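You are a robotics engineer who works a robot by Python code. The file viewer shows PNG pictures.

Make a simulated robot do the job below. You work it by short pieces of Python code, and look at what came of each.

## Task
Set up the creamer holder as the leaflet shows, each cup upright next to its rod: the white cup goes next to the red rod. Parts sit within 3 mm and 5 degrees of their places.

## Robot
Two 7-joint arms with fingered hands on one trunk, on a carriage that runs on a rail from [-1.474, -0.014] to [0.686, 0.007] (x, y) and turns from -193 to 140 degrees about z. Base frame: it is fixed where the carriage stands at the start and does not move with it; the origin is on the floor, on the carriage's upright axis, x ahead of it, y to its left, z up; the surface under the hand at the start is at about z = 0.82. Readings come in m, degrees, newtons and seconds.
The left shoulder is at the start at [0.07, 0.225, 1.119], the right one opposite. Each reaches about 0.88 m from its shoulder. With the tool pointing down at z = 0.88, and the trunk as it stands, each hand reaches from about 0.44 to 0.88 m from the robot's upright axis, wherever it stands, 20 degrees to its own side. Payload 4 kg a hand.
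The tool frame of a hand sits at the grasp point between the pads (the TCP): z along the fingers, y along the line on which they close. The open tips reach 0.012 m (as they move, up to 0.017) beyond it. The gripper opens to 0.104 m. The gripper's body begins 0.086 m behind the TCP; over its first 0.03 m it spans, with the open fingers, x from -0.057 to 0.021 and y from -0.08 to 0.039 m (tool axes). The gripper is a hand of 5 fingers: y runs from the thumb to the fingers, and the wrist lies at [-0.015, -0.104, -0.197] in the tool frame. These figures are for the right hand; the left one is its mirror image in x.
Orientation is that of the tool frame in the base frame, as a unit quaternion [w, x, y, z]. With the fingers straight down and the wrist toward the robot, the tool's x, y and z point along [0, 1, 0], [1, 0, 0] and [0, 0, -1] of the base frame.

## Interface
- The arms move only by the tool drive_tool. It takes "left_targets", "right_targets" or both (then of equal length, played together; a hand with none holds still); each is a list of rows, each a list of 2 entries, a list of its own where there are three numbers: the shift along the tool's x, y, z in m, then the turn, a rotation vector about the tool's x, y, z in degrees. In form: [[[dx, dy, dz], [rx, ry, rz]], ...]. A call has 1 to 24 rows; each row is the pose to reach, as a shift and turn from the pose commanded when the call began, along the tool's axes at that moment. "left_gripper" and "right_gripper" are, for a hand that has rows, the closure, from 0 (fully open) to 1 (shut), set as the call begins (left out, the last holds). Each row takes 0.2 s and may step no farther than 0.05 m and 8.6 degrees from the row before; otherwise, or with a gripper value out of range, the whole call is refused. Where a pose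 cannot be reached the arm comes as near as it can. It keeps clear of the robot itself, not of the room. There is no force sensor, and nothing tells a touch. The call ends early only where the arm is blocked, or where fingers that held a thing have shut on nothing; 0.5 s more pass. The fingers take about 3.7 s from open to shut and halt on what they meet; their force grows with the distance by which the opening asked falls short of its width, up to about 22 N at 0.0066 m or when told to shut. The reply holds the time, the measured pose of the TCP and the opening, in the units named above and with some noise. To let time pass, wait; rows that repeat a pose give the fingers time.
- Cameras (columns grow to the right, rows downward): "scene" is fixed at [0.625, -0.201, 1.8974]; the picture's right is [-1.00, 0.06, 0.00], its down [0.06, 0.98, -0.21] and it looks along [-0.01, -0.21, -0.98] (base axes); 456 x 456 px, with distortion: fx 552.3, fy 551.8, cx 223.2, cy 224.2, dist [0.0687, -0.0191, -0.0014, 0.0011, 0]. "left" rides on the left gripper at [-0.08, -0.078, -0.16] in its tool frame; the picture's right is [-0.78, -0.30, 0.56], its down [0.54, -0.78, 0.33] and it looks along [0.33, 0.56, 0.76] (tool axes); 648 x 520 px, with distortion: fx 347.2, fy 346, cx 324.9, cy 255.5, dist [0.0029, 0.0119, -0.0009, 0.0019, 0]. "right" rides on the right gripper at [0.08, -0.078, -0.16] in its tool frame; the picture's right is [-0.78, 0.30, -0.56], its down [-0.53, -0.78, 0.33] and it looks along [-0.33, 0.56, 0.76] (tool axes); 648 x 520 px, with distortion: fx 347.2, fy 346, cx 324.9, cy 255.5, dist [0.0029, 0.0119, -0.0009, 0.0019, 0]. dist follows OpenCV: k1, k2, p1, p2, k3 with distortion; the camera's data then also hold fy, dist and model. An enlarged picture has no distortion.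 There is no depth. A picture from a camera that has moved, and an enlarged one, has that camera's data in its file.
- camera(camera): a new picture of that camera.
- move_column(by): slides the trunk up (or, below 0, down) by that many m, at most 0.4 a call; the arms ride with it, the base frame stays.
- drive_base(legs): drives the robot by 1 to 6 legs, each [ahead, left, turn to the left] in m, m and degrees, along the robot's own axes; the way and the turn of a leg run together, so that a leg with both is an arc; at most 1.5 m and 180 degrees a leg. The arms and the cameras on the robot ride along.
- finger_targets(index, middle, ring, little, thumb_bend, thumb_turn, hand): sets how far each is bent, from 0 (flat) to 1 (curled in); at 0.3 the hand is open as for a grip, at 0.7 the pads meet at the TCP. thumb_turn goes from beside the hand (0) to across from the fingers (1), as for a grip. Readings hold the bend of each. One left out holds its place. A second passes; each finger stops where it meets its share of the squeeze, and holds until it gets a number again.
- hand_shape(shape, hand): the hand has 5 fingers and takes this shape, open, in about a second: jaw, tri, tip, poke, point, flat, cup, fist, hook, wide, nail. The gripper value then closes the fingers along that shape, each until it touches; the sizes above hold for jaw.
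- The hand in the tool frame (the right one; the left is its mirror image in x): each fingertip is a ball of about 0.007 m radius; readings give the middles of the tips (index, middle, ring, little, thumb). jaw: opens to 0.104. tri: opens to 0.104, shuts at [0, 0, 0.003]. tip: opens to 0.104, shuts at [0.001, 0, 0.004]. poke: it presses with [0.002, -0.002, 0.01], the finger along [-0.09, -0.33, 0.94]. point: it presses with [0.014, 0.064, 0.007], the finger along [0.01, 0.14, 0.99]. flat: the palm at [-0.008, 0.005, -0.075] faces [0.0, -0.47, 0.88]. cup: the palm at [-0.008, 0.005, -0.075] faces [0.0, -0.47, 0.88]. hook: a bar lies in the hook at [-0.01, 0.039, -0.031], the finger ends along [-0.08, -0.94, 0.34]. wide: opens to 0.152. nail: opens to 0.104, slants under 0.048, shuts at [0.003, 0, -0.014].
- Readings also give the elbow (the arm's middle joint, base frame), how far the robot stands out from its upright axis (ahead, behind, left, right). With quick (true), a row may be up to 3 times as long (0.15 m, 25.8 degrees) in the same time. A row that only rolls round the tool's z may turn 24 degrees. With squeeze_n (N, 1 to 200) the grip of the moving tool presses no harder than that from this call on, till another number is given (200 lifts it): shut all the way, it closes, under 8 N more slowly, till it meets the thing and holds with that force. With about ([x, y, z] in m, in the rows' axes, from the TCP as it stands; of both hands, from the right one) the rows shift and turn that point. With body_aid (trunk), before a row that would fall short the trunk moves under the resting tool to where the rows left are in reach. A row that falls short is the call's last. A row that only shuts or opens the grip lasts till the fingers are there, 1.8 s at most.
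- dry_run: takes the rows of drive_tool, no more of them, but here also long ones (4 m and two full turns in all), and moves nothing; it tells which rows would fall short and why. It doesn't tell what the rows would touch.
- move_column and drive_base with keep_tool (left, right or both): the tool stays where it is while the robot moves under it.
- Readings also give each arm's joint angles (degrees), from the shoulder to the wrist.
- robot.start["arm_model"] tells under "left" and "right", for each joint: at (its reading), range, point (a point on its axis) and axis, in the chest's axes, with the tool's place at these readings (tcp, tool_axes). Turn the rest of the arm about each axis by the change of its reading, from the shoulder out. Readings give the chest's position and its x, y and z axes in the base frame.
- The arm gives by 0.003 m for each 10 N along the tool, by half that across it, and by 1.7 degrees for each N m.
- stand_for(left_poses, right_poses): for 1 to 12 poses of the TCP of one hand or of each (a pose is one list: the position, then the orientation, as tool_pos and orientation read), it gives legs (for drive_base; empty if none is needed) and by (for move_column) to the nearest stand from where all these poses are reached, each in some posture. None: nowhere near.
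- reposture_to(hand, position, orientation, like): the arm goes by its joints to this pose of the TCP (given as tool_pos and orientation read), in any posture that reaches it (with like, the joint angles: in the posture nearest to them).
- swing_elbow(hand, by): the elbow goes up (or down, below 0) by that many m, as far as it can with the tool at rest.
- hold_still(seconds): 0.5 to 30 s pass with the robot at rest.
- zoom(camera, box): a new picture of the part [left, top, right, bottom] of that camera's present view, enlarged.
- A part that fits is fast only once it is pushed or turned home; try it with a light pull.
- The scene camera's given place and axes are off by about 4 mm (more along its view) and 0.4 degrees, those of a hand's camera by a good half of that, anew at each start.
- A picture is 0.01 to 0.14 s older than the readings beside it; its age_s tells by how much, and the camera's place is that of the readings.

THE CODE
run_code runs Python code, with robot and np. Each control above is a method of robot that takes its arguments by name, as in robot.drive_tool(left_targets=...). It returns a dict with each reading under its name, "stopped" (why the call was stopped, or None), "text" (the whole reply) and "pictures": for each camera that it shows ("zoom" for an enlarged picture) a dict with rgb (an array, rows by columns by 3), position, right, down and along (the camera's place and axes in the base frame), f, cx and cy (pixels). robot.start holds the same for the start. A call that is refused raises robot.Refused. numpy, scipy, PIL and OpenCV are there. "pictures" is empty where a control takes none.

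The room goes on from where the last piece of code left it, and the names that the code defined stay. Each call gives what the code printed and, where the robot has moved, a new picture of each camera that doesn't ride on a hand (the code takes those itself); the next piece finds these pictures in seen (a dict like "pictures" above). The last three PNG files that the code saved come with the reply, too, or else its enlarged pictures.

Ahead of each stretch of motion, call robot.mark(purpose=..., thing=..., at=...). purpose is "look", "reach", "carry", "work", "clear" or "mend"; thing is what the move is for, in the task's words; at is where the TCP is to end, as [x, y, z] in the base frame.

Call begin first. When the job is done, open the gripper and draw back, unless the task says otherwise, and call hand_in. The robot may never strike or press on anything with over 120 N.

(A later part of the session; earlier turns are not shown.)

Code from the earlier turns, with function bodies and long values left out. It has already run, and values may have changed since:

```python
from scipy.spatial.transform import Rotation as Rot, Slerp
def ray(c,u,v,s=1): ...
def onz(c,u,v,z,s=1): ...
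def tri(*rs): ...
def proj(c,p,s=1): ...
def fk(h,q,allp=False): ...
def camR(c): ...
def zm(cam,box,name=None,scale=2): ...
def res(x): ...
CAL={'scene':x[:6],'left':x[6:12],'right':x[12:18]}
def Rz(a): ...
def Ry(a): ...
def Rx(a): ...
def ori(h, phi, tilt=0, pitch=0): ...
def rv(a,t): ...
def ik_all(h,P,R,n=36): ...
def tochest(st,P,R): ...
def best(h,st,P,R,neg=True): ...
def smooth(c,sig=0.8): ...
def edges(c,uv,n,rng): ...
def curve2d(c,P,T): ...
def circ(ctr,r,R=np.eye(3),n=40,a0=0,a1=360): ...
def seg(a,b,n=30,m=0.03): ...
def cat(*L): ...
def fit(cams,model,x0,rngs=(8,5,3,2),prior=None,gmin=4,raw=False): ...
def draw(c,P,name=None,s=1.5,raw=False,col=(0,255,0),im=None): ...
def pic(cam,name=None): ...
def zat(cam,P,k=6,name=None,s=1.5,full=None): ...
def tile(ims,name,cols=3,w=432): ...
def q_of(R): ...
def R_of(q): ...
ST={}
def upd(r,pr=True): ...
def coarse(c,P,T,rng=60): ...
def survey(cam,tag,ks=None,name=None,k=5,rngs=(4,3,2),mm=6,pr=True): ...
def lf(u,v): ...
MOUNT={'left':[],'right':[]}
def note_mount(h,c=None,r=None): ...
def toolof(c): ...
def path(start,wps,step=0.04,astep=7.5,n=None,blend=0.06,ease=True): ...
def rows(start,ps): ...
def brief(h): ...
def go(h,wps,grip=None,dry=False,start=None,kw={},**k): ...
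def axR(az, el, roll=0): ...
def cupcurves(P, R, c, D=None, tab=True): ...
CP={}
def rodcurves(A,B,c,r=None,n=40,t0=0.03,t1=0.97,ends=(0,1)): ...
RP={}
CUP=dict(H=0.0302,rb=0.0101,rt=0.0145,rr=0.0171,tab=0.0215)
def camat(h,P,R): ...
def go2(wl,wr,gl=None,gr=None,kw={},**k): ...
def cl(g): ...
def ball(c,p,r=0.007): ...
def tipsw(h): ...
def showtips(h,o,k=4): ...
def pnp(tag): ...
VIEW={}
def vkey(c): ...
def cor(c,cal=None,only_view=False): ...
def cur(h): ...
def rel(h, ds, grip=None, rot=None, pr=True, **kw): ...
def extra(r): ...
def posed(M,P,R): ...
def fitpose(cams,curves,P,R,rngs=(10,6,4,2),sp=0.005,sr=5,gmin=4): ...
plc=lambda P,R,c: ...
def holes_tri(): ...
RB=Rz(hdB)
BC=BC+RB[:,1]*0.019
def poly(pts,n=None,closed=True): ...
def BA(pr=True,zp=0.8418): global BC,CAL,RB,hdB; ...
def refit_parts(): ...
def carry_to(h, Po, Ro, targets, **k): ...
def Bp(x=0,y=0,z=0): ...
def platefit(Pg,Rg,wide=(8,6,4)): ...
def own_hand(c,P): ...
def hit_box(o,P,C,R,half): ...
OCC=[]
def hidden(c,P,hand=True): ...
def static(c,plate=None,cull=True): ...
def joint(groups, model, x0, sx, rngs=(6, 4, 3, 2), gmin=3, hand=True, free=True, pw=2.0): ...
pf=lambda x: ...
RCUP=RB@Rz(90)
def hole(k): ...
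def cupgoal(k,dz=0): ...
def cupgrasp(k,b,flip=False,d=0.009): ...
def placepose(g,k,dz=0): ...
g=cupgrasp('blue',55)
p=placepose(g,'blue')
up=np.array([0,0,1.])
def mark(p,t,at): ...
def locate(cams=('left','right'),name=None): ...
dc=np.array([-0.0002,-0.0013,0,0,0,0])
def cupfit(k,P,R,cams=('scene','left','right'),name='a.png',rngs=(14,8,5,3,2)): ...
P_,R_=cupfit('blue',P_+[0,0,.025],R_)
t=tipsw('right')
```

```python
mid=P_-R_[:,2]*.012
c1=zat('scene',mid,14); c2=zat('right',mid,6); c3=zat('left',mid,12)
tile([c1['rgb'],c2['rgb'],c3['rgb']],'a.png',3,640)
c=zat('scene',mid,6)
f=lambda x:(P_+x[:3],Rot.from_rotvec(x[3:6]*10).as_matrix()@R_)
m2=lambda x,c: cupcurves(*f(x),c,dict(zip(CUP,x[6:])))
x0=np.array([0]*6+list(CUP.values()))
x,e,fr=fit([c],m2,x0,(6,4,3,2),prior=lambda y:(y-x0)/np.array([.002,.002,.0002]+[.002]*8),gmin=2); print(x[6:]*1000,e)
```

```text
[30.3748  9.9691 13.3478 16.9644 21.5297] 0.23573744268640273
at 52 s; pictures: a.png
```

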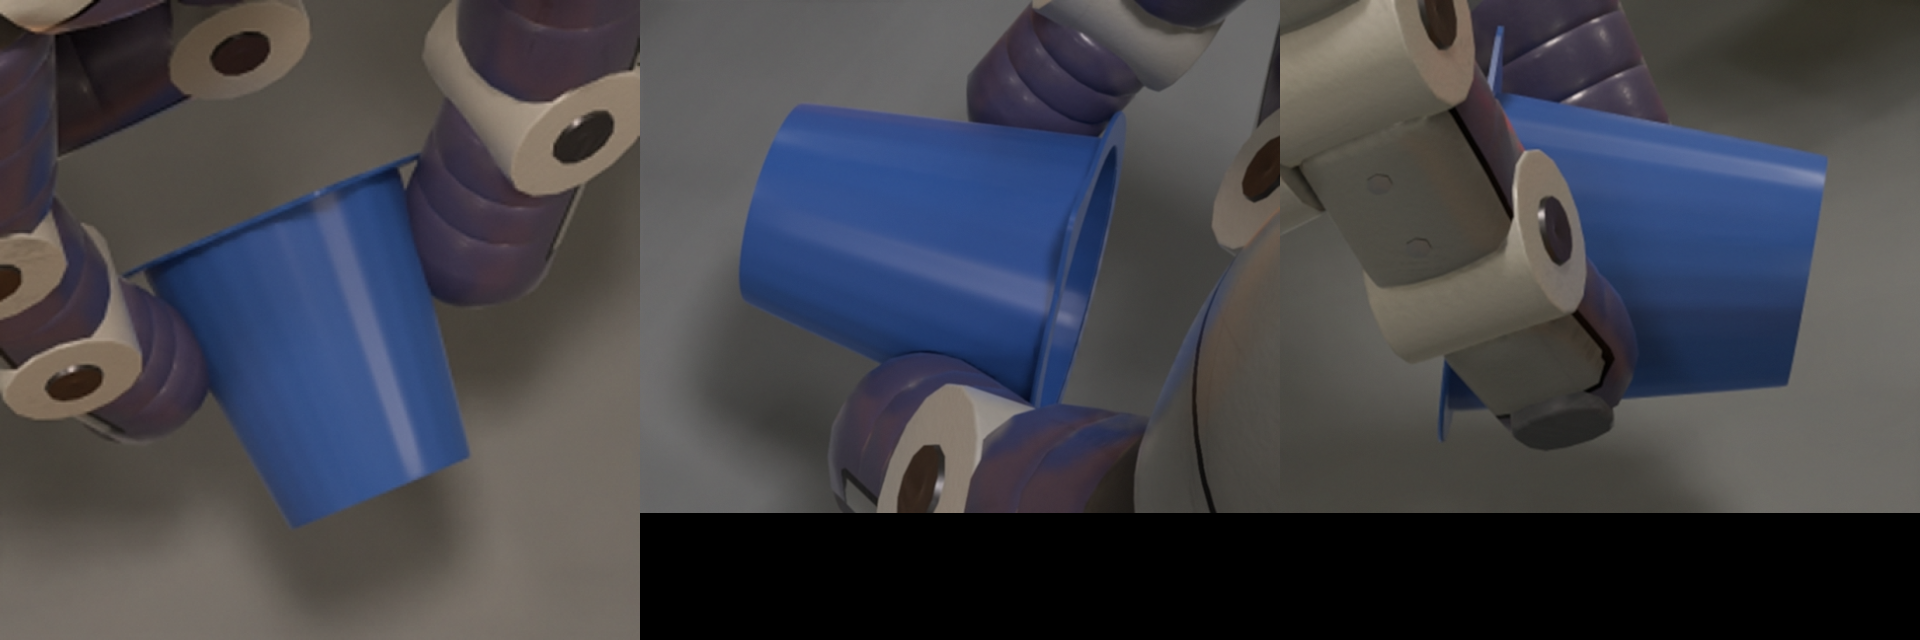

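```python
def withtab(R,t):
    u=R[:,2]; t=t-u*(t@u); t/=np.linalg.norm(t); return np.stack([t,np.cross(u,t),u],1)
R_=withtab(R_,CP['blue'][1][:,0])
def mixR(A,B,t): return Slerp([0,1],Rot.from_matrix([A,B]))(t).as_matrix()
wps=carry_to('right',P_,R_,[(P_+[0.005,0.015,0.045],mixR(R_,RCUP,0.25)),(cupgoal('blue',0.04),RCUP),(cupgoal('blue',0.016),RCUP,0.012)])
go('right',wps)
locate(); P_,R_=cupfit('blue',cupgoal('blue',0.016),RCUP)
def cuprel(k,P,R):
    print('mouth',(P-cupgoal(k))@RB*1000,'bottom',(P-R[:,2]*CUP['H']-cupgoal(k,-CUP['H']))@RB*1000,'rot',Rot.from_matrix(R@RCUP.T).as_rotvec(degrees=True))
cuprel('blue',P_,R_)
```

```text
right t 55.4 P [ 0.6214 -0.3936  0.8801] y [ 0.9898 -0.1408  0.0231] z [-0.1016 -0.8094 -0.5785] gap 0.0185 q [-31.7, 6.7, -20.7, 113.5, -24.3, -19.5, -44.7] chest z 1.3682 stopped None
left [ 1.01  0.6  -0.05] [ 0.07 -0.16 -0.2 ]; right [ 0.24  0.63 -0.31] [-0.04 -0.05  0.02]; med 0.54 n 614
left [0.85 0.18 0.81] [ 0.04 -0.04 -0.01]; right [ 0.26  0.78 -0.24] [ 0.01 -0.09  0.03]; med 0.23 n 833
blue mouth [ 0.6191 -0.3969  0.887 ] axis [-0.0231 -0.0122  0.9997] tab [0.055  0.9984 0.0135] 0.57 0.79
mouth [-0.0839  1.7466 14.9787] bottom [ 0.6181  2.1091 14.989 ] rot [ 0.7443 -1.3015 -3.7424]
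at 55 s; pictures: scene, a.png
```

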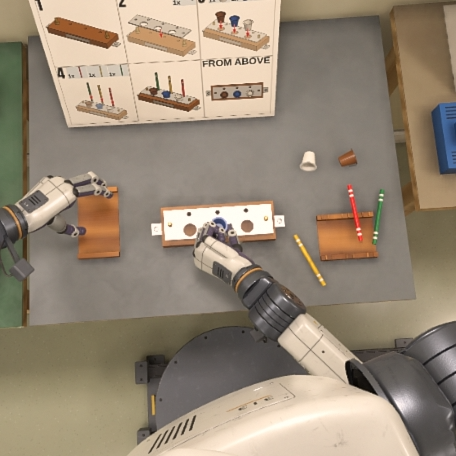

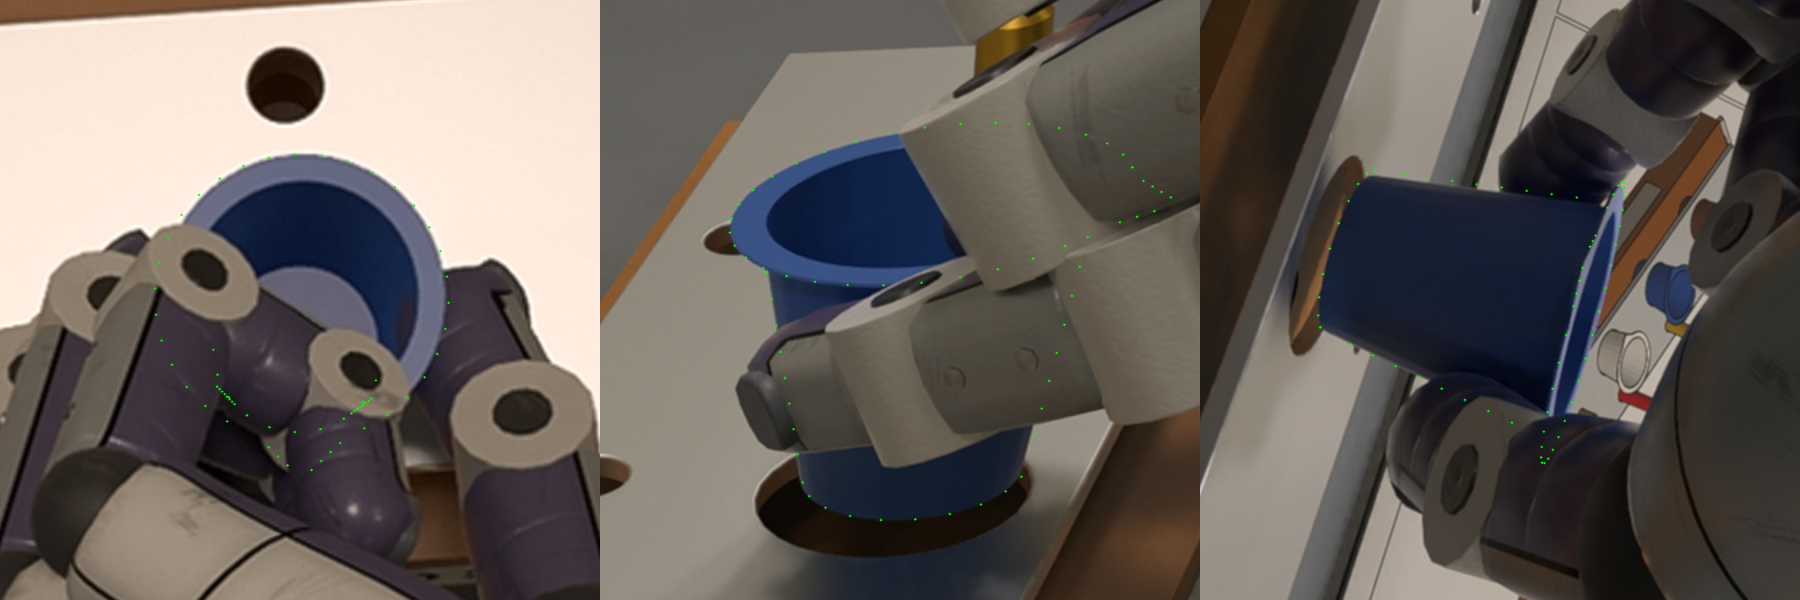

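```python
tp,e=tri(ray(cor(c1),318,192,640/456),ray(cor(c2),434,215,640/648),ray(cor(c3),220,27,640/648)); 
Rold=withtab(np.stack([[0,0,0],[0,0,0],[0.334,-0.9101,0.2453]],1),CP['blue'][1][:,0]); q=(tp-[0.575,-0.5125,0.8621])@Rold; print(q,e,np.degrees(np.arctan2(q[1],q[0])))
c=zat('right',P_+R_[:,0]*.015,6); draw(c,np.array([P_+Rz(a)@RCUP[:,0]*0.0208 for a in (-10,-5,0,5,10)])+[0,0,0.0012],'a.png',s=2);
```

```text
[ 0.0206 -0.0007 -0.0004] [0.0, 0.1, 0.1] -1.867957220905962
at 55 s; pictures: a.png
```

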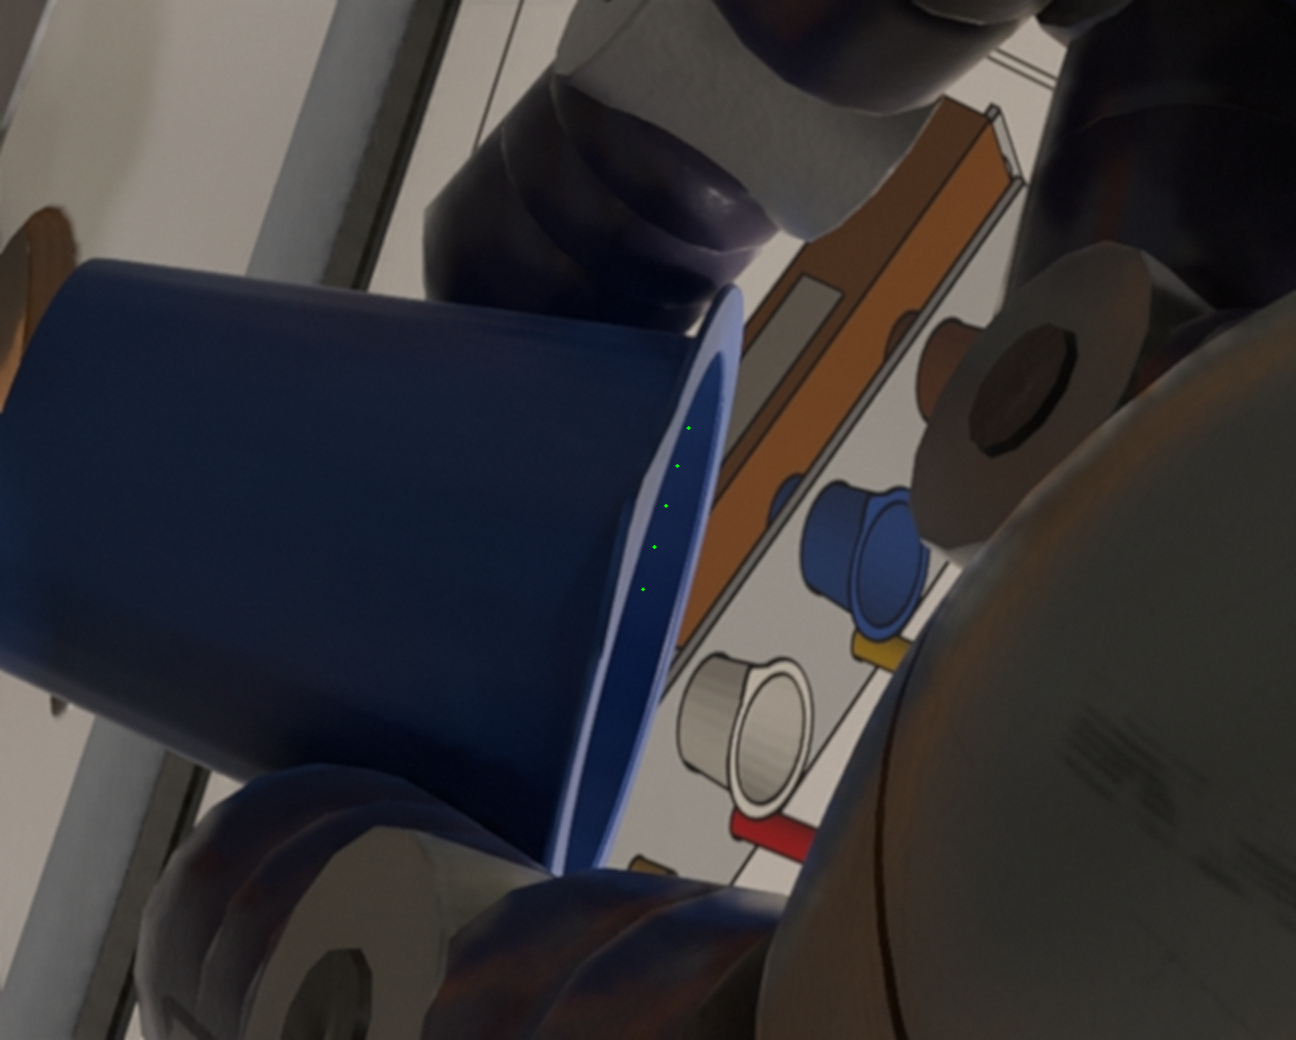

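```python
R_=withtab(R_,RCUP[:,0])
wps=carry_to('right',P_,R_,[(cupgoal('blue',0.013),RCUP,0.004),(cupgoal('blue',0.0015),RCUP,0.004)])
go('right',wps,ease=False)
locate(); P_,R_=cupfit('blue',cupgoal('blue',0.002),RCUP); cuprel('blue',P_,R_)
```

```text
right t 56.4 P [ 0.6222 -0.3947  0.8666] y [ 0.9903 -0.139   0.0063] z [-0.1105 -0.8131 -0.5716] gap 0.0185 q [-31.2, 5.5, -20.0, 110.7, -25.8, -17.7, -44.9] chest z 1.3682 stopped None
left [1.74 0.6  0.27] [-0.12 -0.17 -0.05]; right [ 0.49  1.18 -0.35] [-0.15 -0.06  0.03]; med 0.61 n 501
left [1.22 1.26 0.74] [-0.03 -0.01 -0.09]; right [ 0.58  1.57 -0.09] [-0.04 -0.15  0.07]; med 0.22 n 676
blue mouth [ 0.6195 -0.3984  0.874 ] axis [-0.0061  0.0005  1.    ] tab [-0.0082  1.     -0.0005] 0.46 0.71
mouth [0.3665 0.2162 1.9497] bottom [0.5507 0.1997 1.9502] rot [-0.0275 -0.3498 -0.1119]
at 56 s; pictures: scene, a.png
```

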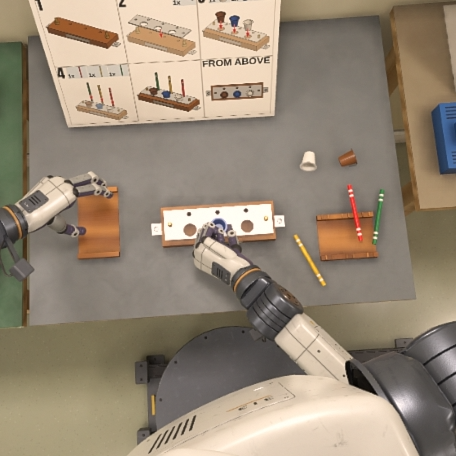

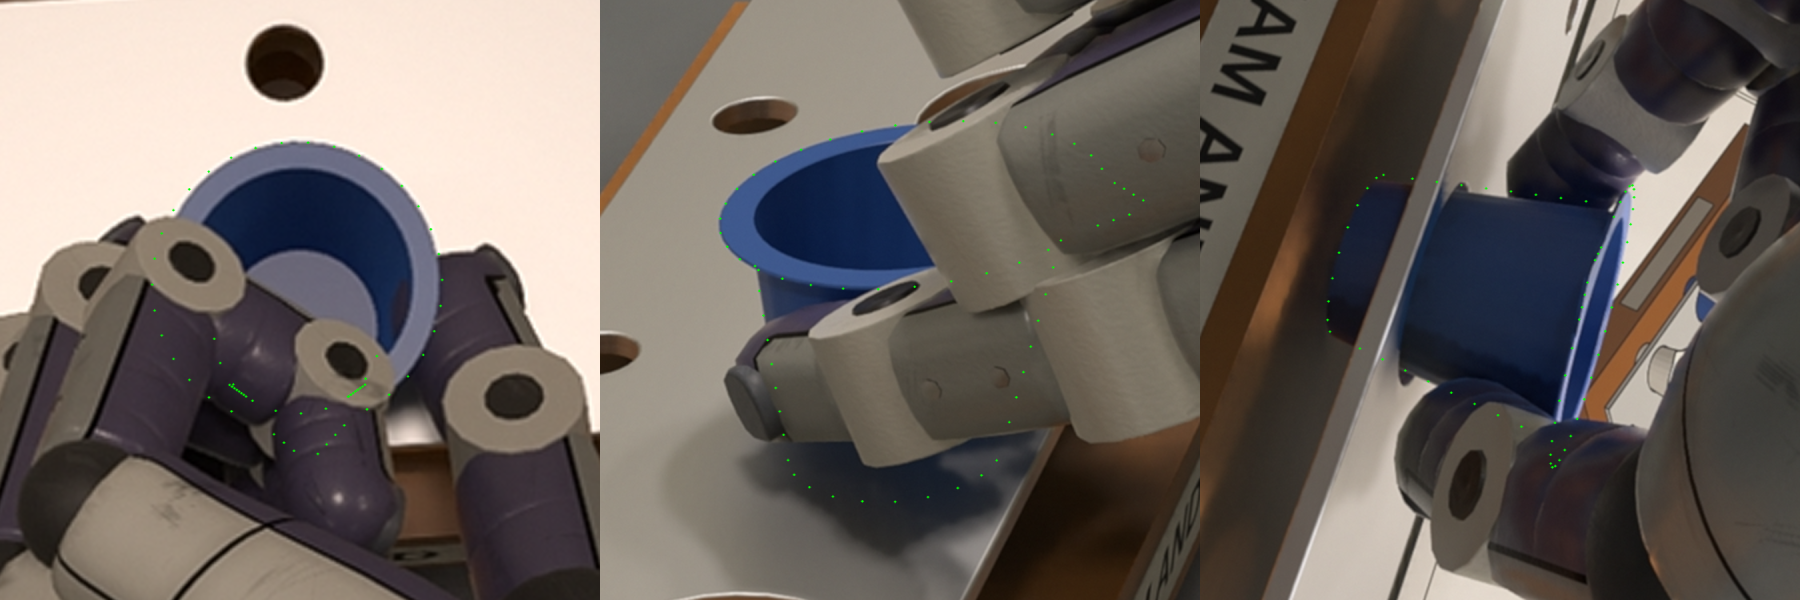

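```python
P,R=cur('right'); mark('clear','blue cup',P-R[:,2]*0.02+up*0.035)
rel('right',[[-0.0003,0,-0.0012]],grip=cl(0.042))
P,R=cur('right')
g=cupgrasp('brown',55); p=placepose(g,'brown')
wp=[(P-R[:,2]*0.015+up*0.01,R,0.012),(P-R[:,2]*0.02+up*0.045,R),(g[0]+up*.07,g[1]),(g[0]+up*.012,g[1],0.02)]
go('right',wp+[g,(g[0]+up*.07,g[1]),(p[0]+up*.04,p[1]),p],dry=True)
locate(); P_,R_=cupfit('blue',cupgoal('blue',0.0),RCUP); cuprel('blue',P_,R_)
```

```text
right t 57.1 P [ 0.6221 -0.3947  0.8643] y [ 0.9903 -0.1391  0.0051] z [-0.1111 -0.8125 -0.5722] gap 0.0282 q [-31.1, 5.4, -20.0, 110.4, -25.9, -17.5, -44.8] chest z 1.3682 stopped None
tips [[0.0, 0.0229, 0.005], [-0.0082, -0.0045, -0.0511], [0.0015, -0.0246, 0.0032]]
36 every row is in reach
right fingertips at the last pose, as now bent (base frame): [[0.699, -0.404, 0.864], [0.673, -0.36, 0.901], [0.67, -0.362, 0.919], [0.669, -0.363, 0.932], [0.645, -0.396, 0.864]]
left [ 1.51  0.81 -0.18] [-0.1  -0.18 -0.12]; right [ 0.9   1.56 -0.23] [-0.11  0.03  0.07]; med 0.63 n 491
left [1.31 1.18 0.68] [-0.03 -0.04 -0.06]; right [ 1.02  1.52 -0.13] [-0.11 -0.03  0.05]; med 0.2 n 661
blue mouth [ 0.6193 -0.3992  0.8722] axis [ 0.0037 -0.0183  0.9998] tab [0.2268 0.9738 0.017 ] 0.45 0.8
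mouth [ 0.1265 -0.5644  0.139 ] bottom [ 0.0192 -0.0105  0.1443] rot [  1.0184   0.3386 -13.6862]
at 57 s; pictures: scene, a.png
```

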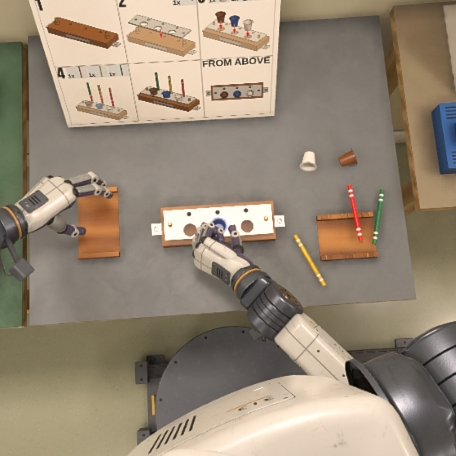

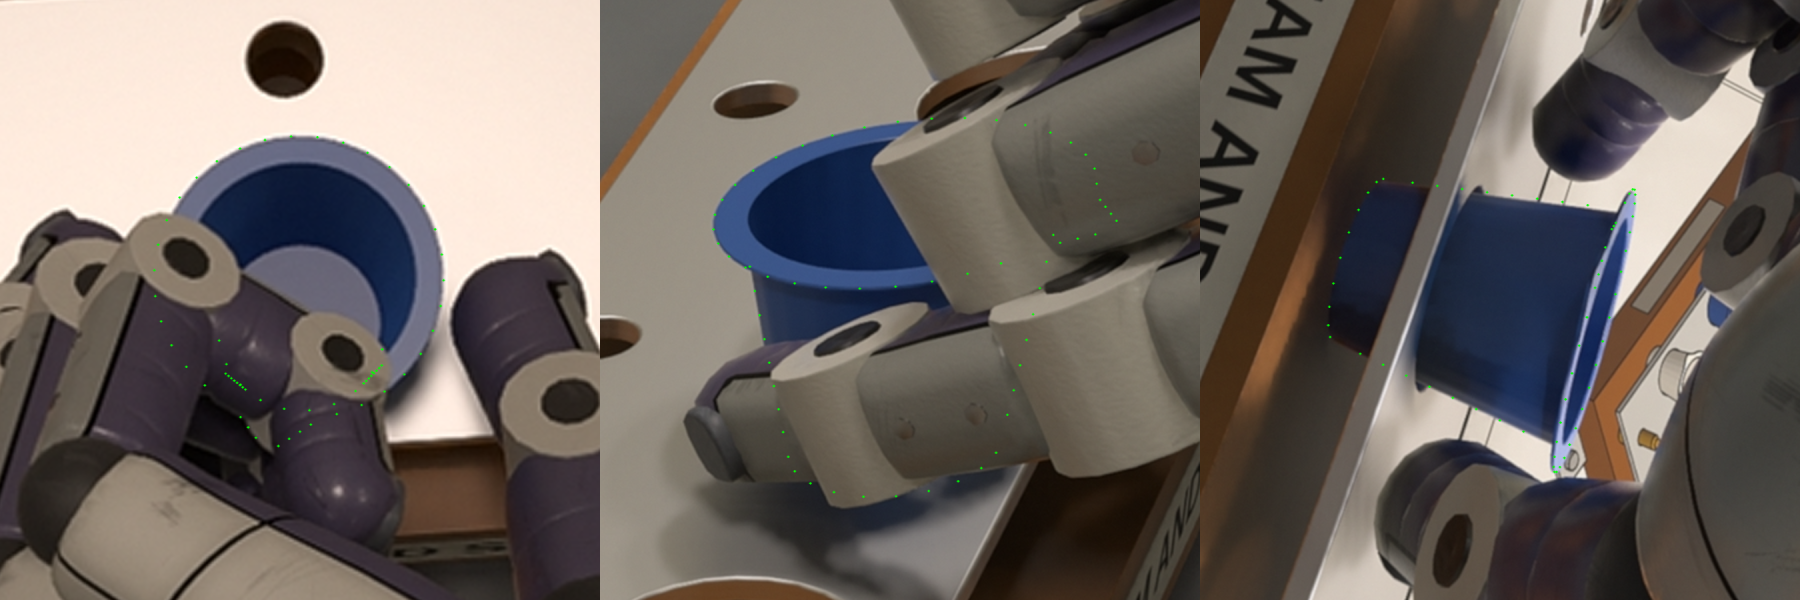

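```python
mark('reach','brown cup',g[0])
go('right',wp)
OCC.append((cupgoal('blue',-0.009),[.017,.019,.0095]))
locate(('left',)); CF={}
CF['blue']=cupfit('blue',cupgoal('blue',0.0),RCUP,cams=('scene','left'),name='c.png'); cuprel('blue',*CF['blue'])
def locate_parts(cups,rods,k=3):
    def m(x,c): return cat(*[cupcurves(*CP[q],c) for q in cups],*[rodcurves(*RP[q],c,0.0039,n=20) for q in rods])
    f=pic('right'); ctr=[CP[q][0] for q in cups]+[(RP[q][0]+RP[q][1])/2 for q in rods]
    joint([zm('right',[0,0,648,520])],m,[],1,(6,4,2),hand=False)
    cs=[zat('right',p_,k,full=f) for p_ in ctr]; joint(cs,m,[],1,(4,3,2),hand=False); return cs,m
cs,m=locate_parts(['brown','white'],[]); brief('right')
t=tipsw('right'); print((t[[0,4]]-g[0]-up*.012)@g[1])
showtips('right','left')
```

```text
right t 61.5 P [ 0.348  -0.5305  0.8516] y [ 0.2825 -0.9592  0.0044] z [ 0.3536  0.0999 -0.93  ] gap 0.042 q [-18.3, 34.8, 14.0, 89.9, 68.2, -47.1, -15.0] chest z 1.3682 stopped None
left [ 0.94  0.6  -0.31] [-0.12 -0.06  0.  ]; med 0.51 n 352
left [1.04 1.06 0.85] [-0.08  0.02 -0.09]; med 0.16 n 560
blue mouth [ 0.6192 -0.3993  0.872 ] axis [ 0.0037 -0.0009  1.    ] tab [0.0005 1.     0.0009] 0.32 0.87
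mouth [-0.0039 -0.6185 -0.067 ] bottom [-0.1158 -0.5903 -0.0668] rot [ 0.0502  0.213  -0.6094]
right [-0.69  0.93  1.23] [-0.16 -0.07 -0.07]; med 0.21 n 250
right [-0.86  0.81  1.65] [-0.16 -0.08 -0.04]; med 0.27 n 289
right t 61.5 P [ 0.3483 -0.5299  0.8494] y [ 0.2831 -0.9591  0.0013] z [ 0.3526  0.1029 -0.9301] gap 0.042 q [-18.3, 34.8, 14.0, 89.9, 68.2, -47.1, -15.0] chest z 1.3682 stopped None
[[ 0.0005  0.0283  0.0046]
 [ 0.0008 -0.0285  0.0042]]
[[ 0.3578 -0.5562  0.8455]
 [ 0.3419 -0.5017  0.8459]]
at 62 s; pictures: scene, c.png, a.png, b.png
```

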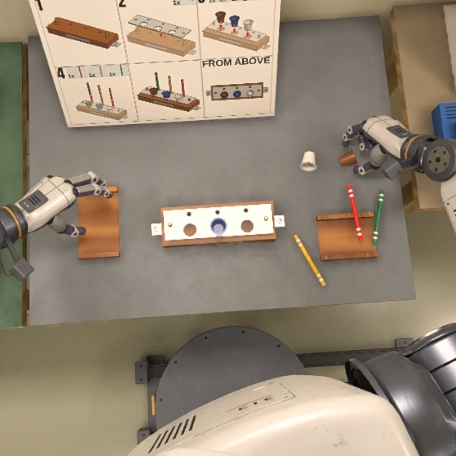

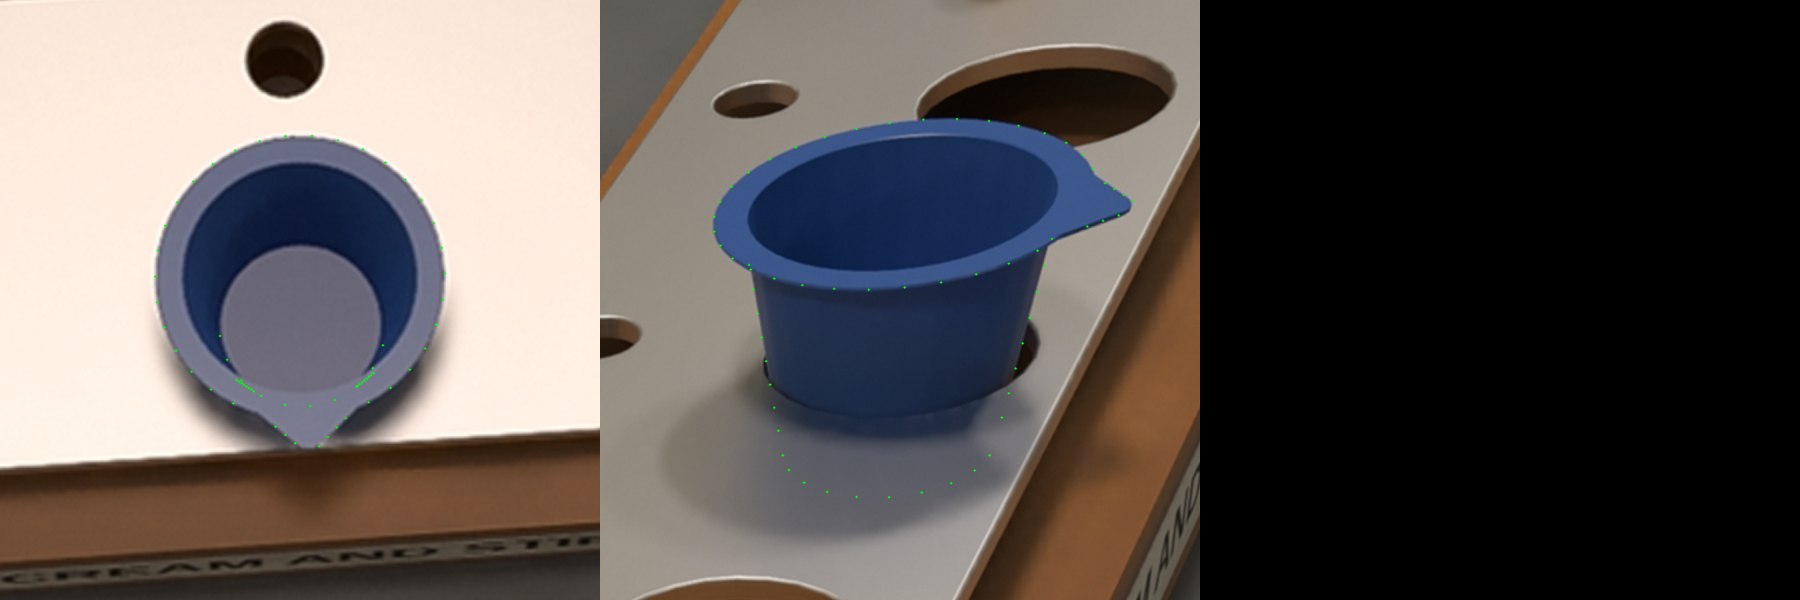

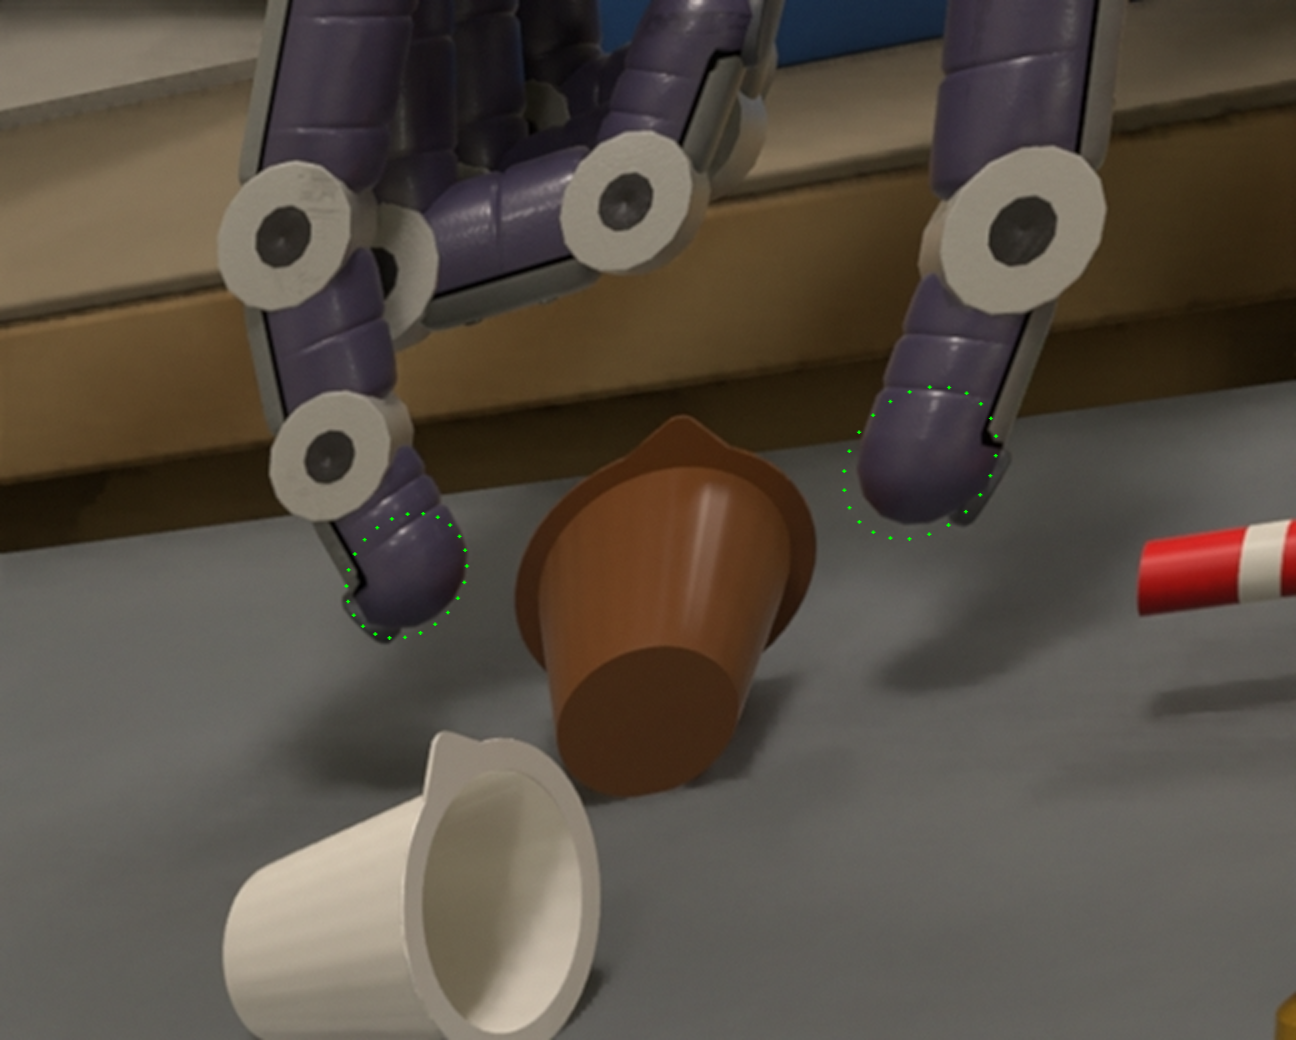

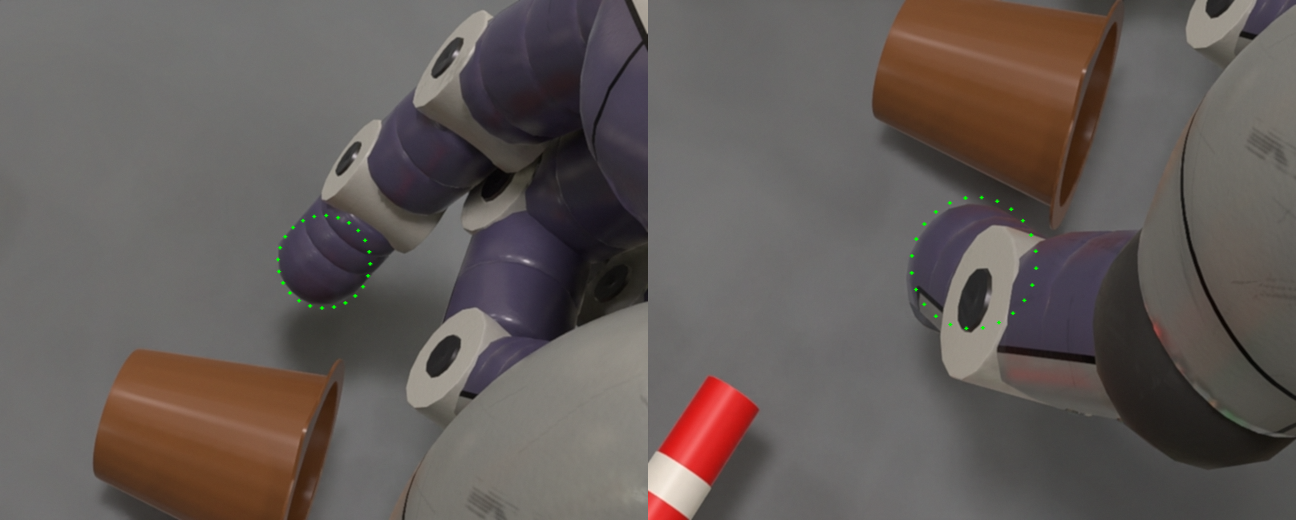

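```python
go('right',[(g[0]-up*0.0005,g[1],0.007)],ease=False)
rel('right',[[0,0,0]],grip=1,squeeze_n=2)
P_,R_=cupfit('brown',*CP['brown'],cams=('scene','left'))
t=tipsw('right'); print((t[[0,4]]-P_)@R_)
```

```text
right t 62.4 P [ 0.3475 -0.5313  0.837 ] y [ 0.2821 -0.9594  0.0025] z [ 0.3434  0.0986 -0.934 ] gap 0.042 q [-17.4, 34.2, 13.0, 87.7, 68.0, -46.0, -16.7] chest z 1.3682 stopped None
right t 63.9 P [ 0.3473 -0.5311  0.837 ] y [ 0.2817 -0.9595  0.0021] z [ 0.3432  0.0987 -0.9341] gap 0.0219 q [-17.5, 34.2, 13.0, 87.7, 68.0, -46.0, -16.7] chest z 1.3682 stopped None
tips [[-0.0004, 0.0179, 0.0038], [-0.0078, -0.0025, -0.0506], [0.0001, -0.0194, 0.0027]]
brown mouth [ 0.3398 -0.5313  0.8395] axis [-0.9058 -0.2665  0.3293] tab [0.2905 0.1751 0.9407] 0.56 0.82
[[-0.0048 -0.0195 -0.0098]
 [-0.0005  0.0176 -0.0095]]
at 64 s; pictures: scene, a.png
```

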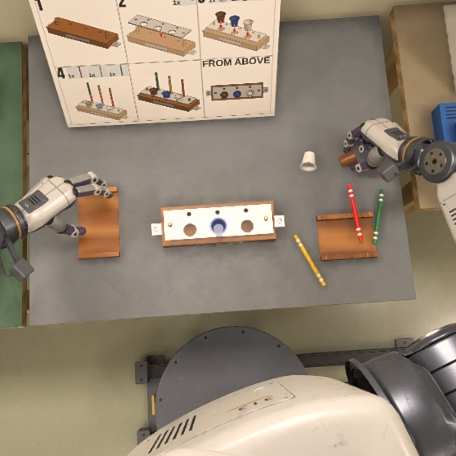

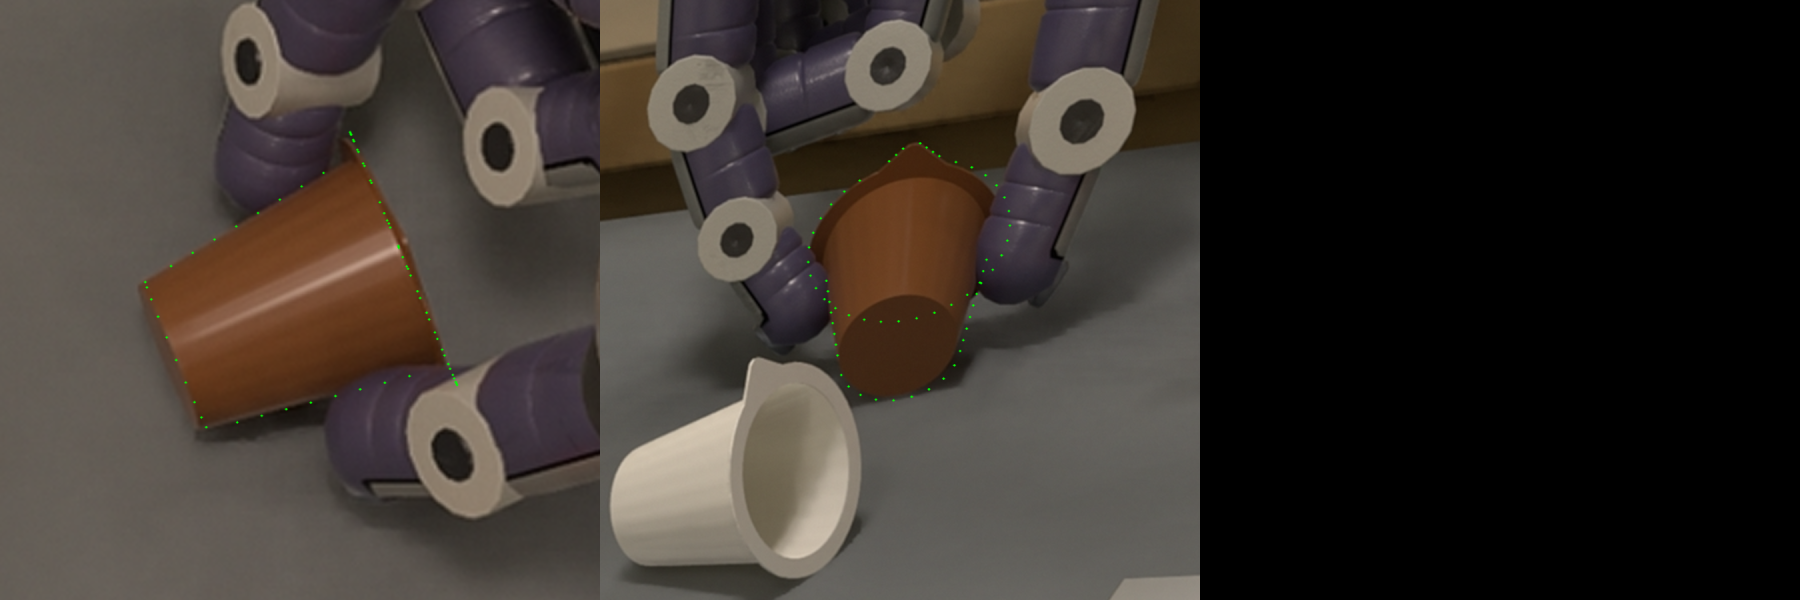

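```python
mark('carry','brown cup',p[0])
P_=CP['brown'][0]+[0,-0.0005,0]; R_=withtab(np.stack([[0,0,0],[0,0,0],[-0.9343,-0.2668,0.2364]],1),np.array([0.1815,0.2148,0.9596]))
wps=carry_to('right',P_,R_,[(P_+up*0.035,R_,0.018),(P_+[0.06,0.03,0.085],mixR(R_,RCUP,0.25)),(cupgoal('brown',0.058)-[0.02,0,0],RCUP),(cupgoal('brown',0.04),RCUP,0.025),(cupgoal('brown',0.017),RCUP,0.012)])
go('right',wps)
locate(); P_,R_=cupfit('brown',cupgoal('brown',0.017),RCUP); cuprel('brown',P_,R_)
def showtab(P_,R_):
    c=zat('right',P_+RCUP[:,0]*.015,6); draw(c,np.array([P_+withtab(R_,Rz(a)@RCUP[:,0])[:,0]*0.0208 for a in (-10,-5,0,5,10)])-[0,0,0.0015],'b.png',s=1.6)
showtab(P_,R_)
```

```text
right t 68.0 P [ 0.6754 -0.3938  0.8844] y [ 0.9898 -0.1427  0.0015] z [-0.1167 -0.8152 -0.5673] gap 0.0206 q [-19.5, 12.9, -37.9, 109.7, -46.2, -34.0, -16.4] chest z 1.369 stopped None
left [2.07 0.64 0.24] [-0.16 -0.27 -0.16]; right [0.66 0.47 0.11] [-0.07  0.1   0.04]; med 0.54 n 439
left [3.05 2.08 0.19] [ 0.07 -0.38 -0.24]; right [0.73 0.57 0.09] [-0.05  0.05  0.06]; med 0.35 n 585
brown mouth [ 0.675  -0.3966  0.8892] axis [0.0028 0.0378 0.9993] tab [-0.223   0.9741 -0.0362] 0.65 0.6
mouth [ 0.8445  1.5331 17.1146] bottom [ 0.7496  0.3922 17.1364] rot [-2.1416  0.3901 12.3006]
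at 68 s; pictures: scene, a.png, b.png
```

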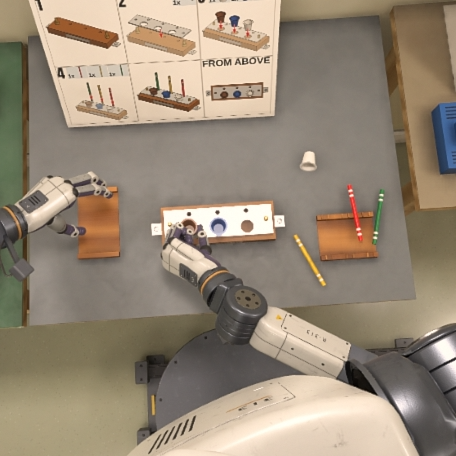

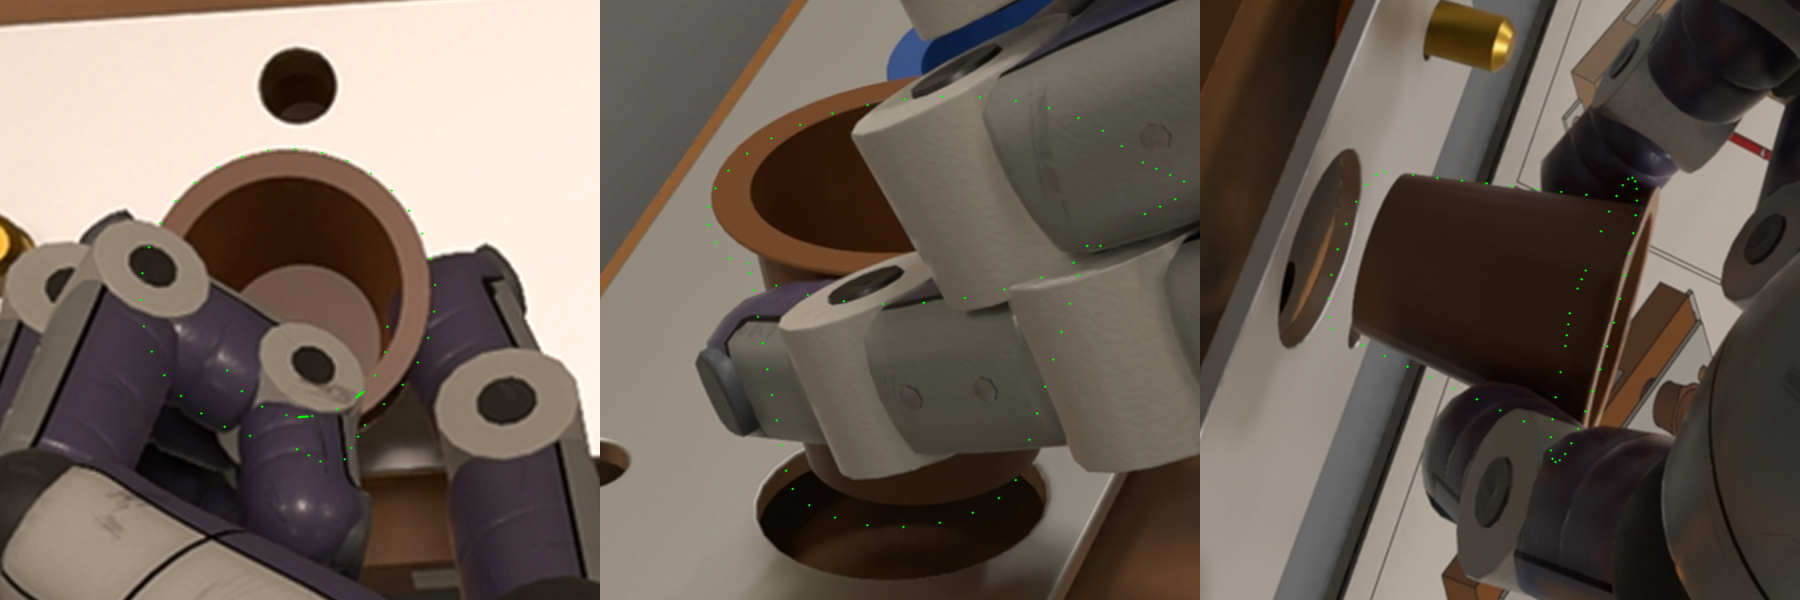

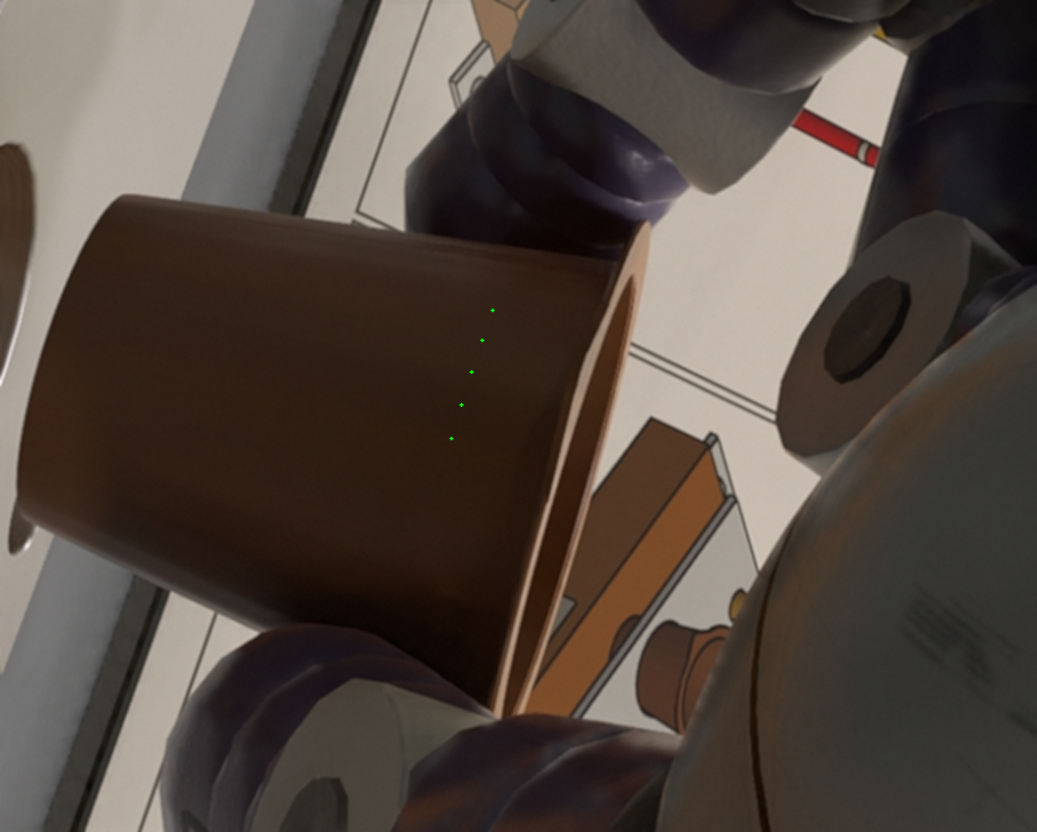

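```python
SPH=[np.zeros((0,3)),np.zeros(0)]
def set_hand():
    P,R=cur('right'); t=np.array(ST['right_fingertips']); C=[];r=[]
    def cap(a,b,ra,rb):
        for s in np.linspace(0,1,max(2,int(np.linalg.norm(np.subtract(a,b))/(0.5*ra))+1)): C.append(np.array(a)*(1-s)+np.array(b)*s); r.append(ra*(1-s)+rb*s)
    for i in (0,1):
        if t[i][2]>-0.02:
            dip=t[i]+([.001,.009,-.012] if i==0 and t[i][2]>-0.005 else [0,.015,-.007]); pip=np.array([t[i][0]+.003,dip[1]+.007,dip[2]-.021]); 
            cap(t[i],dip,.0075,.0095); cap(dip,pip,.0095,.012); cap(pip,[t[i][0]+.008,.02,-.075],.012,.012)
        else: cap([-.012,.026,-.027],[-.01,0,-.033],.012,.011); cap([-.01,0,-.033],t[i],.01,.009); cap([-.012,.026,-.027],[-.012,.025,-.07],.012,.012)
    for x_,dz in((-.03,-.006),(-.045,-.018)): cap([x_,.024,-.027+dz],[x_+.004,-.003,-.033+dz],.012,.011); cap([x_,.024,-.027+dz],[x_,.018,-.075],.012,.013); cap([x_+.004,-.003,-.033+dz],[x_+.005,-.008,-.06],.011,.01)
    ip=t[4]+[0,-.008,-.023]; cap(t[4],ip,.008,.011); cap(ip,[.003,-.032,-.06],.011,.013); cap([.003,-.032,-.06],[0,-.035,-.1],.017,.02)
    for x_ in(0,-.035): cap([x_,.005,-.09],[x_*.7-.005,-.04,-.125],.024,.028)
    cap([-.015,-.05,-.13],[-.015,-.11,-.21],.03,.042)
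    SPH[0]=np.array(C)@R.T+P; SPH[1]=np.array(r)
def hand_hides(c,P):
    o=c['position']; d=P-o; L=np.linalg.norm(d,axis=1); d=d/L[:,None]; v=SPH[0]-o; a=d@v.T
    return (((v**2).sum(1)[None]-a**2<SPH[1][None]**2)&(a<L[:,None]+0.002)&(a>0.03)).any(1)
def hidden(c,P,hand=True):
    o=c['position']; m=hit_box(o,P,Bp(0,0,-.011),RB,[.1095,.0376,.0106])
    m|=hit_box(o,P,Bp(0,0,.0102),RB,[.1055,.0302,.0013])&(P[:,2]<BC[2]+0.0112)
    for C,hf in OCC: m|=hit_box(o,P,C,RB,hf)
    m|=hand_hides(c,P)
    return m|own_hand(c,P) if hand else m
def locate(cams=('left','right'),name=None,extra_occ=()):
    set_hand(); n=len(OCC); OCC.extend(extra_occ)
    try:
        lo=[zat(h,BC,1.3) for h in cams]; m=lambda x,c: static(c,None,False); joint(lo,m,[],1,(4,2),pw=4)
        hi=[zat(h,Bp(s*.065),3 if np.linalg.norm(pic(h)['position']-BC)>0.28 else 2.2) for h in cams for s in(1,-1)]
        joint(hi,m,[],1,(4,2),pw=3)
        if name: tile([draw(c,static(cor(c))[0],s=1) for c in hi],name,2,648)
    finally: del OCC[n:]
def cupfit2(k,P,R,cams=('scene','left','right'),name='a.png',sq=0.001,keep_tab=True):
    set_hand(); mid=P-R[:,2]*.012; yh=cur('right')[1][:,1]
    f=lambda x:(P+x[:3],Rot.from_rotvec(R@x[3:6]*10).as_matrix()@R)
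    def m(x,c):
        Pq,Rq=f(x); M=cupcurves(Pq,Rq,c,tab=not keep_tab); q=M[0]-Pq
        return M[0]-np.outer((q@yh)/0.0145*x[6]*(1+q@Rq[:,2]/CUP['H']),yh),M[1]
    x=np.array([0]*6+[sq]); sx=np.array([.005]*3+[.005,.005,1e-5 if keep_tab else .02,.0003])
    lo=[zat(h,mid,{'scene':2,'left':1.5,'right':1}[h]) for h in cams]; x=joint(lo,m,x,sx,(8,5,3),gmin=2,hand=False,free=False)
    cs=[zat(h,mid,{'scene':6,'left':5,'right':3}[h]) for h in cams]; x=joint(cs,m,x,sx,(6,4,2),gmin=1.5,hand=False,free=False); ims=[]
    for c in cs:
        s=4 if c['cam']=='scene' else 2.4; M=m(x,cor(c))[0]; im=draw(c,M[~hidden(cor(c),M,False)],s=s); u,v=proj(cor(c),mid,s)[0].astype(int); ims.append(im[max(v-450,0):v+450,max(u-450,0):u+450])
    tile(ims,name,3,600); print('squash',x[6]*1000); return f(x)
for h in MOUNT: VIEW.pop(vkey(pic(h)),None)
locate(name='c.png',extra_occ=[(cupgoal('brown',0.005),[.016,.016,.016])])
P_,R_=cupfit2('brown',cupgoal('brown',0.019),RCUP); cuprel('brown',P_,R_); showtab(P_,R_)
```

```text
left [ 0.31  0.6  -0.03] [-0.09  0.01 -0.  ]; right [0.71 0.45 0.11] [-0.05  0.07  0.01]; med 0.34 n 298
left [1.21 0.9  0.75] [-0.08 -0.03 -0.03]; right [0.76 0.56 0.07] [-0.04  0.04  0.05]; med 0.18 n 445
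med 0.29 n 174
med 0.33 n 166
squash 0.6417841014246357
mouth [ 1.2431  1.7535 20.0825] bottom [ 0.7373  2.746  20.1031] rot [1.8735 0.9789 0.    ]
at 68 s; pictures: c.png, a.png, b.png
```

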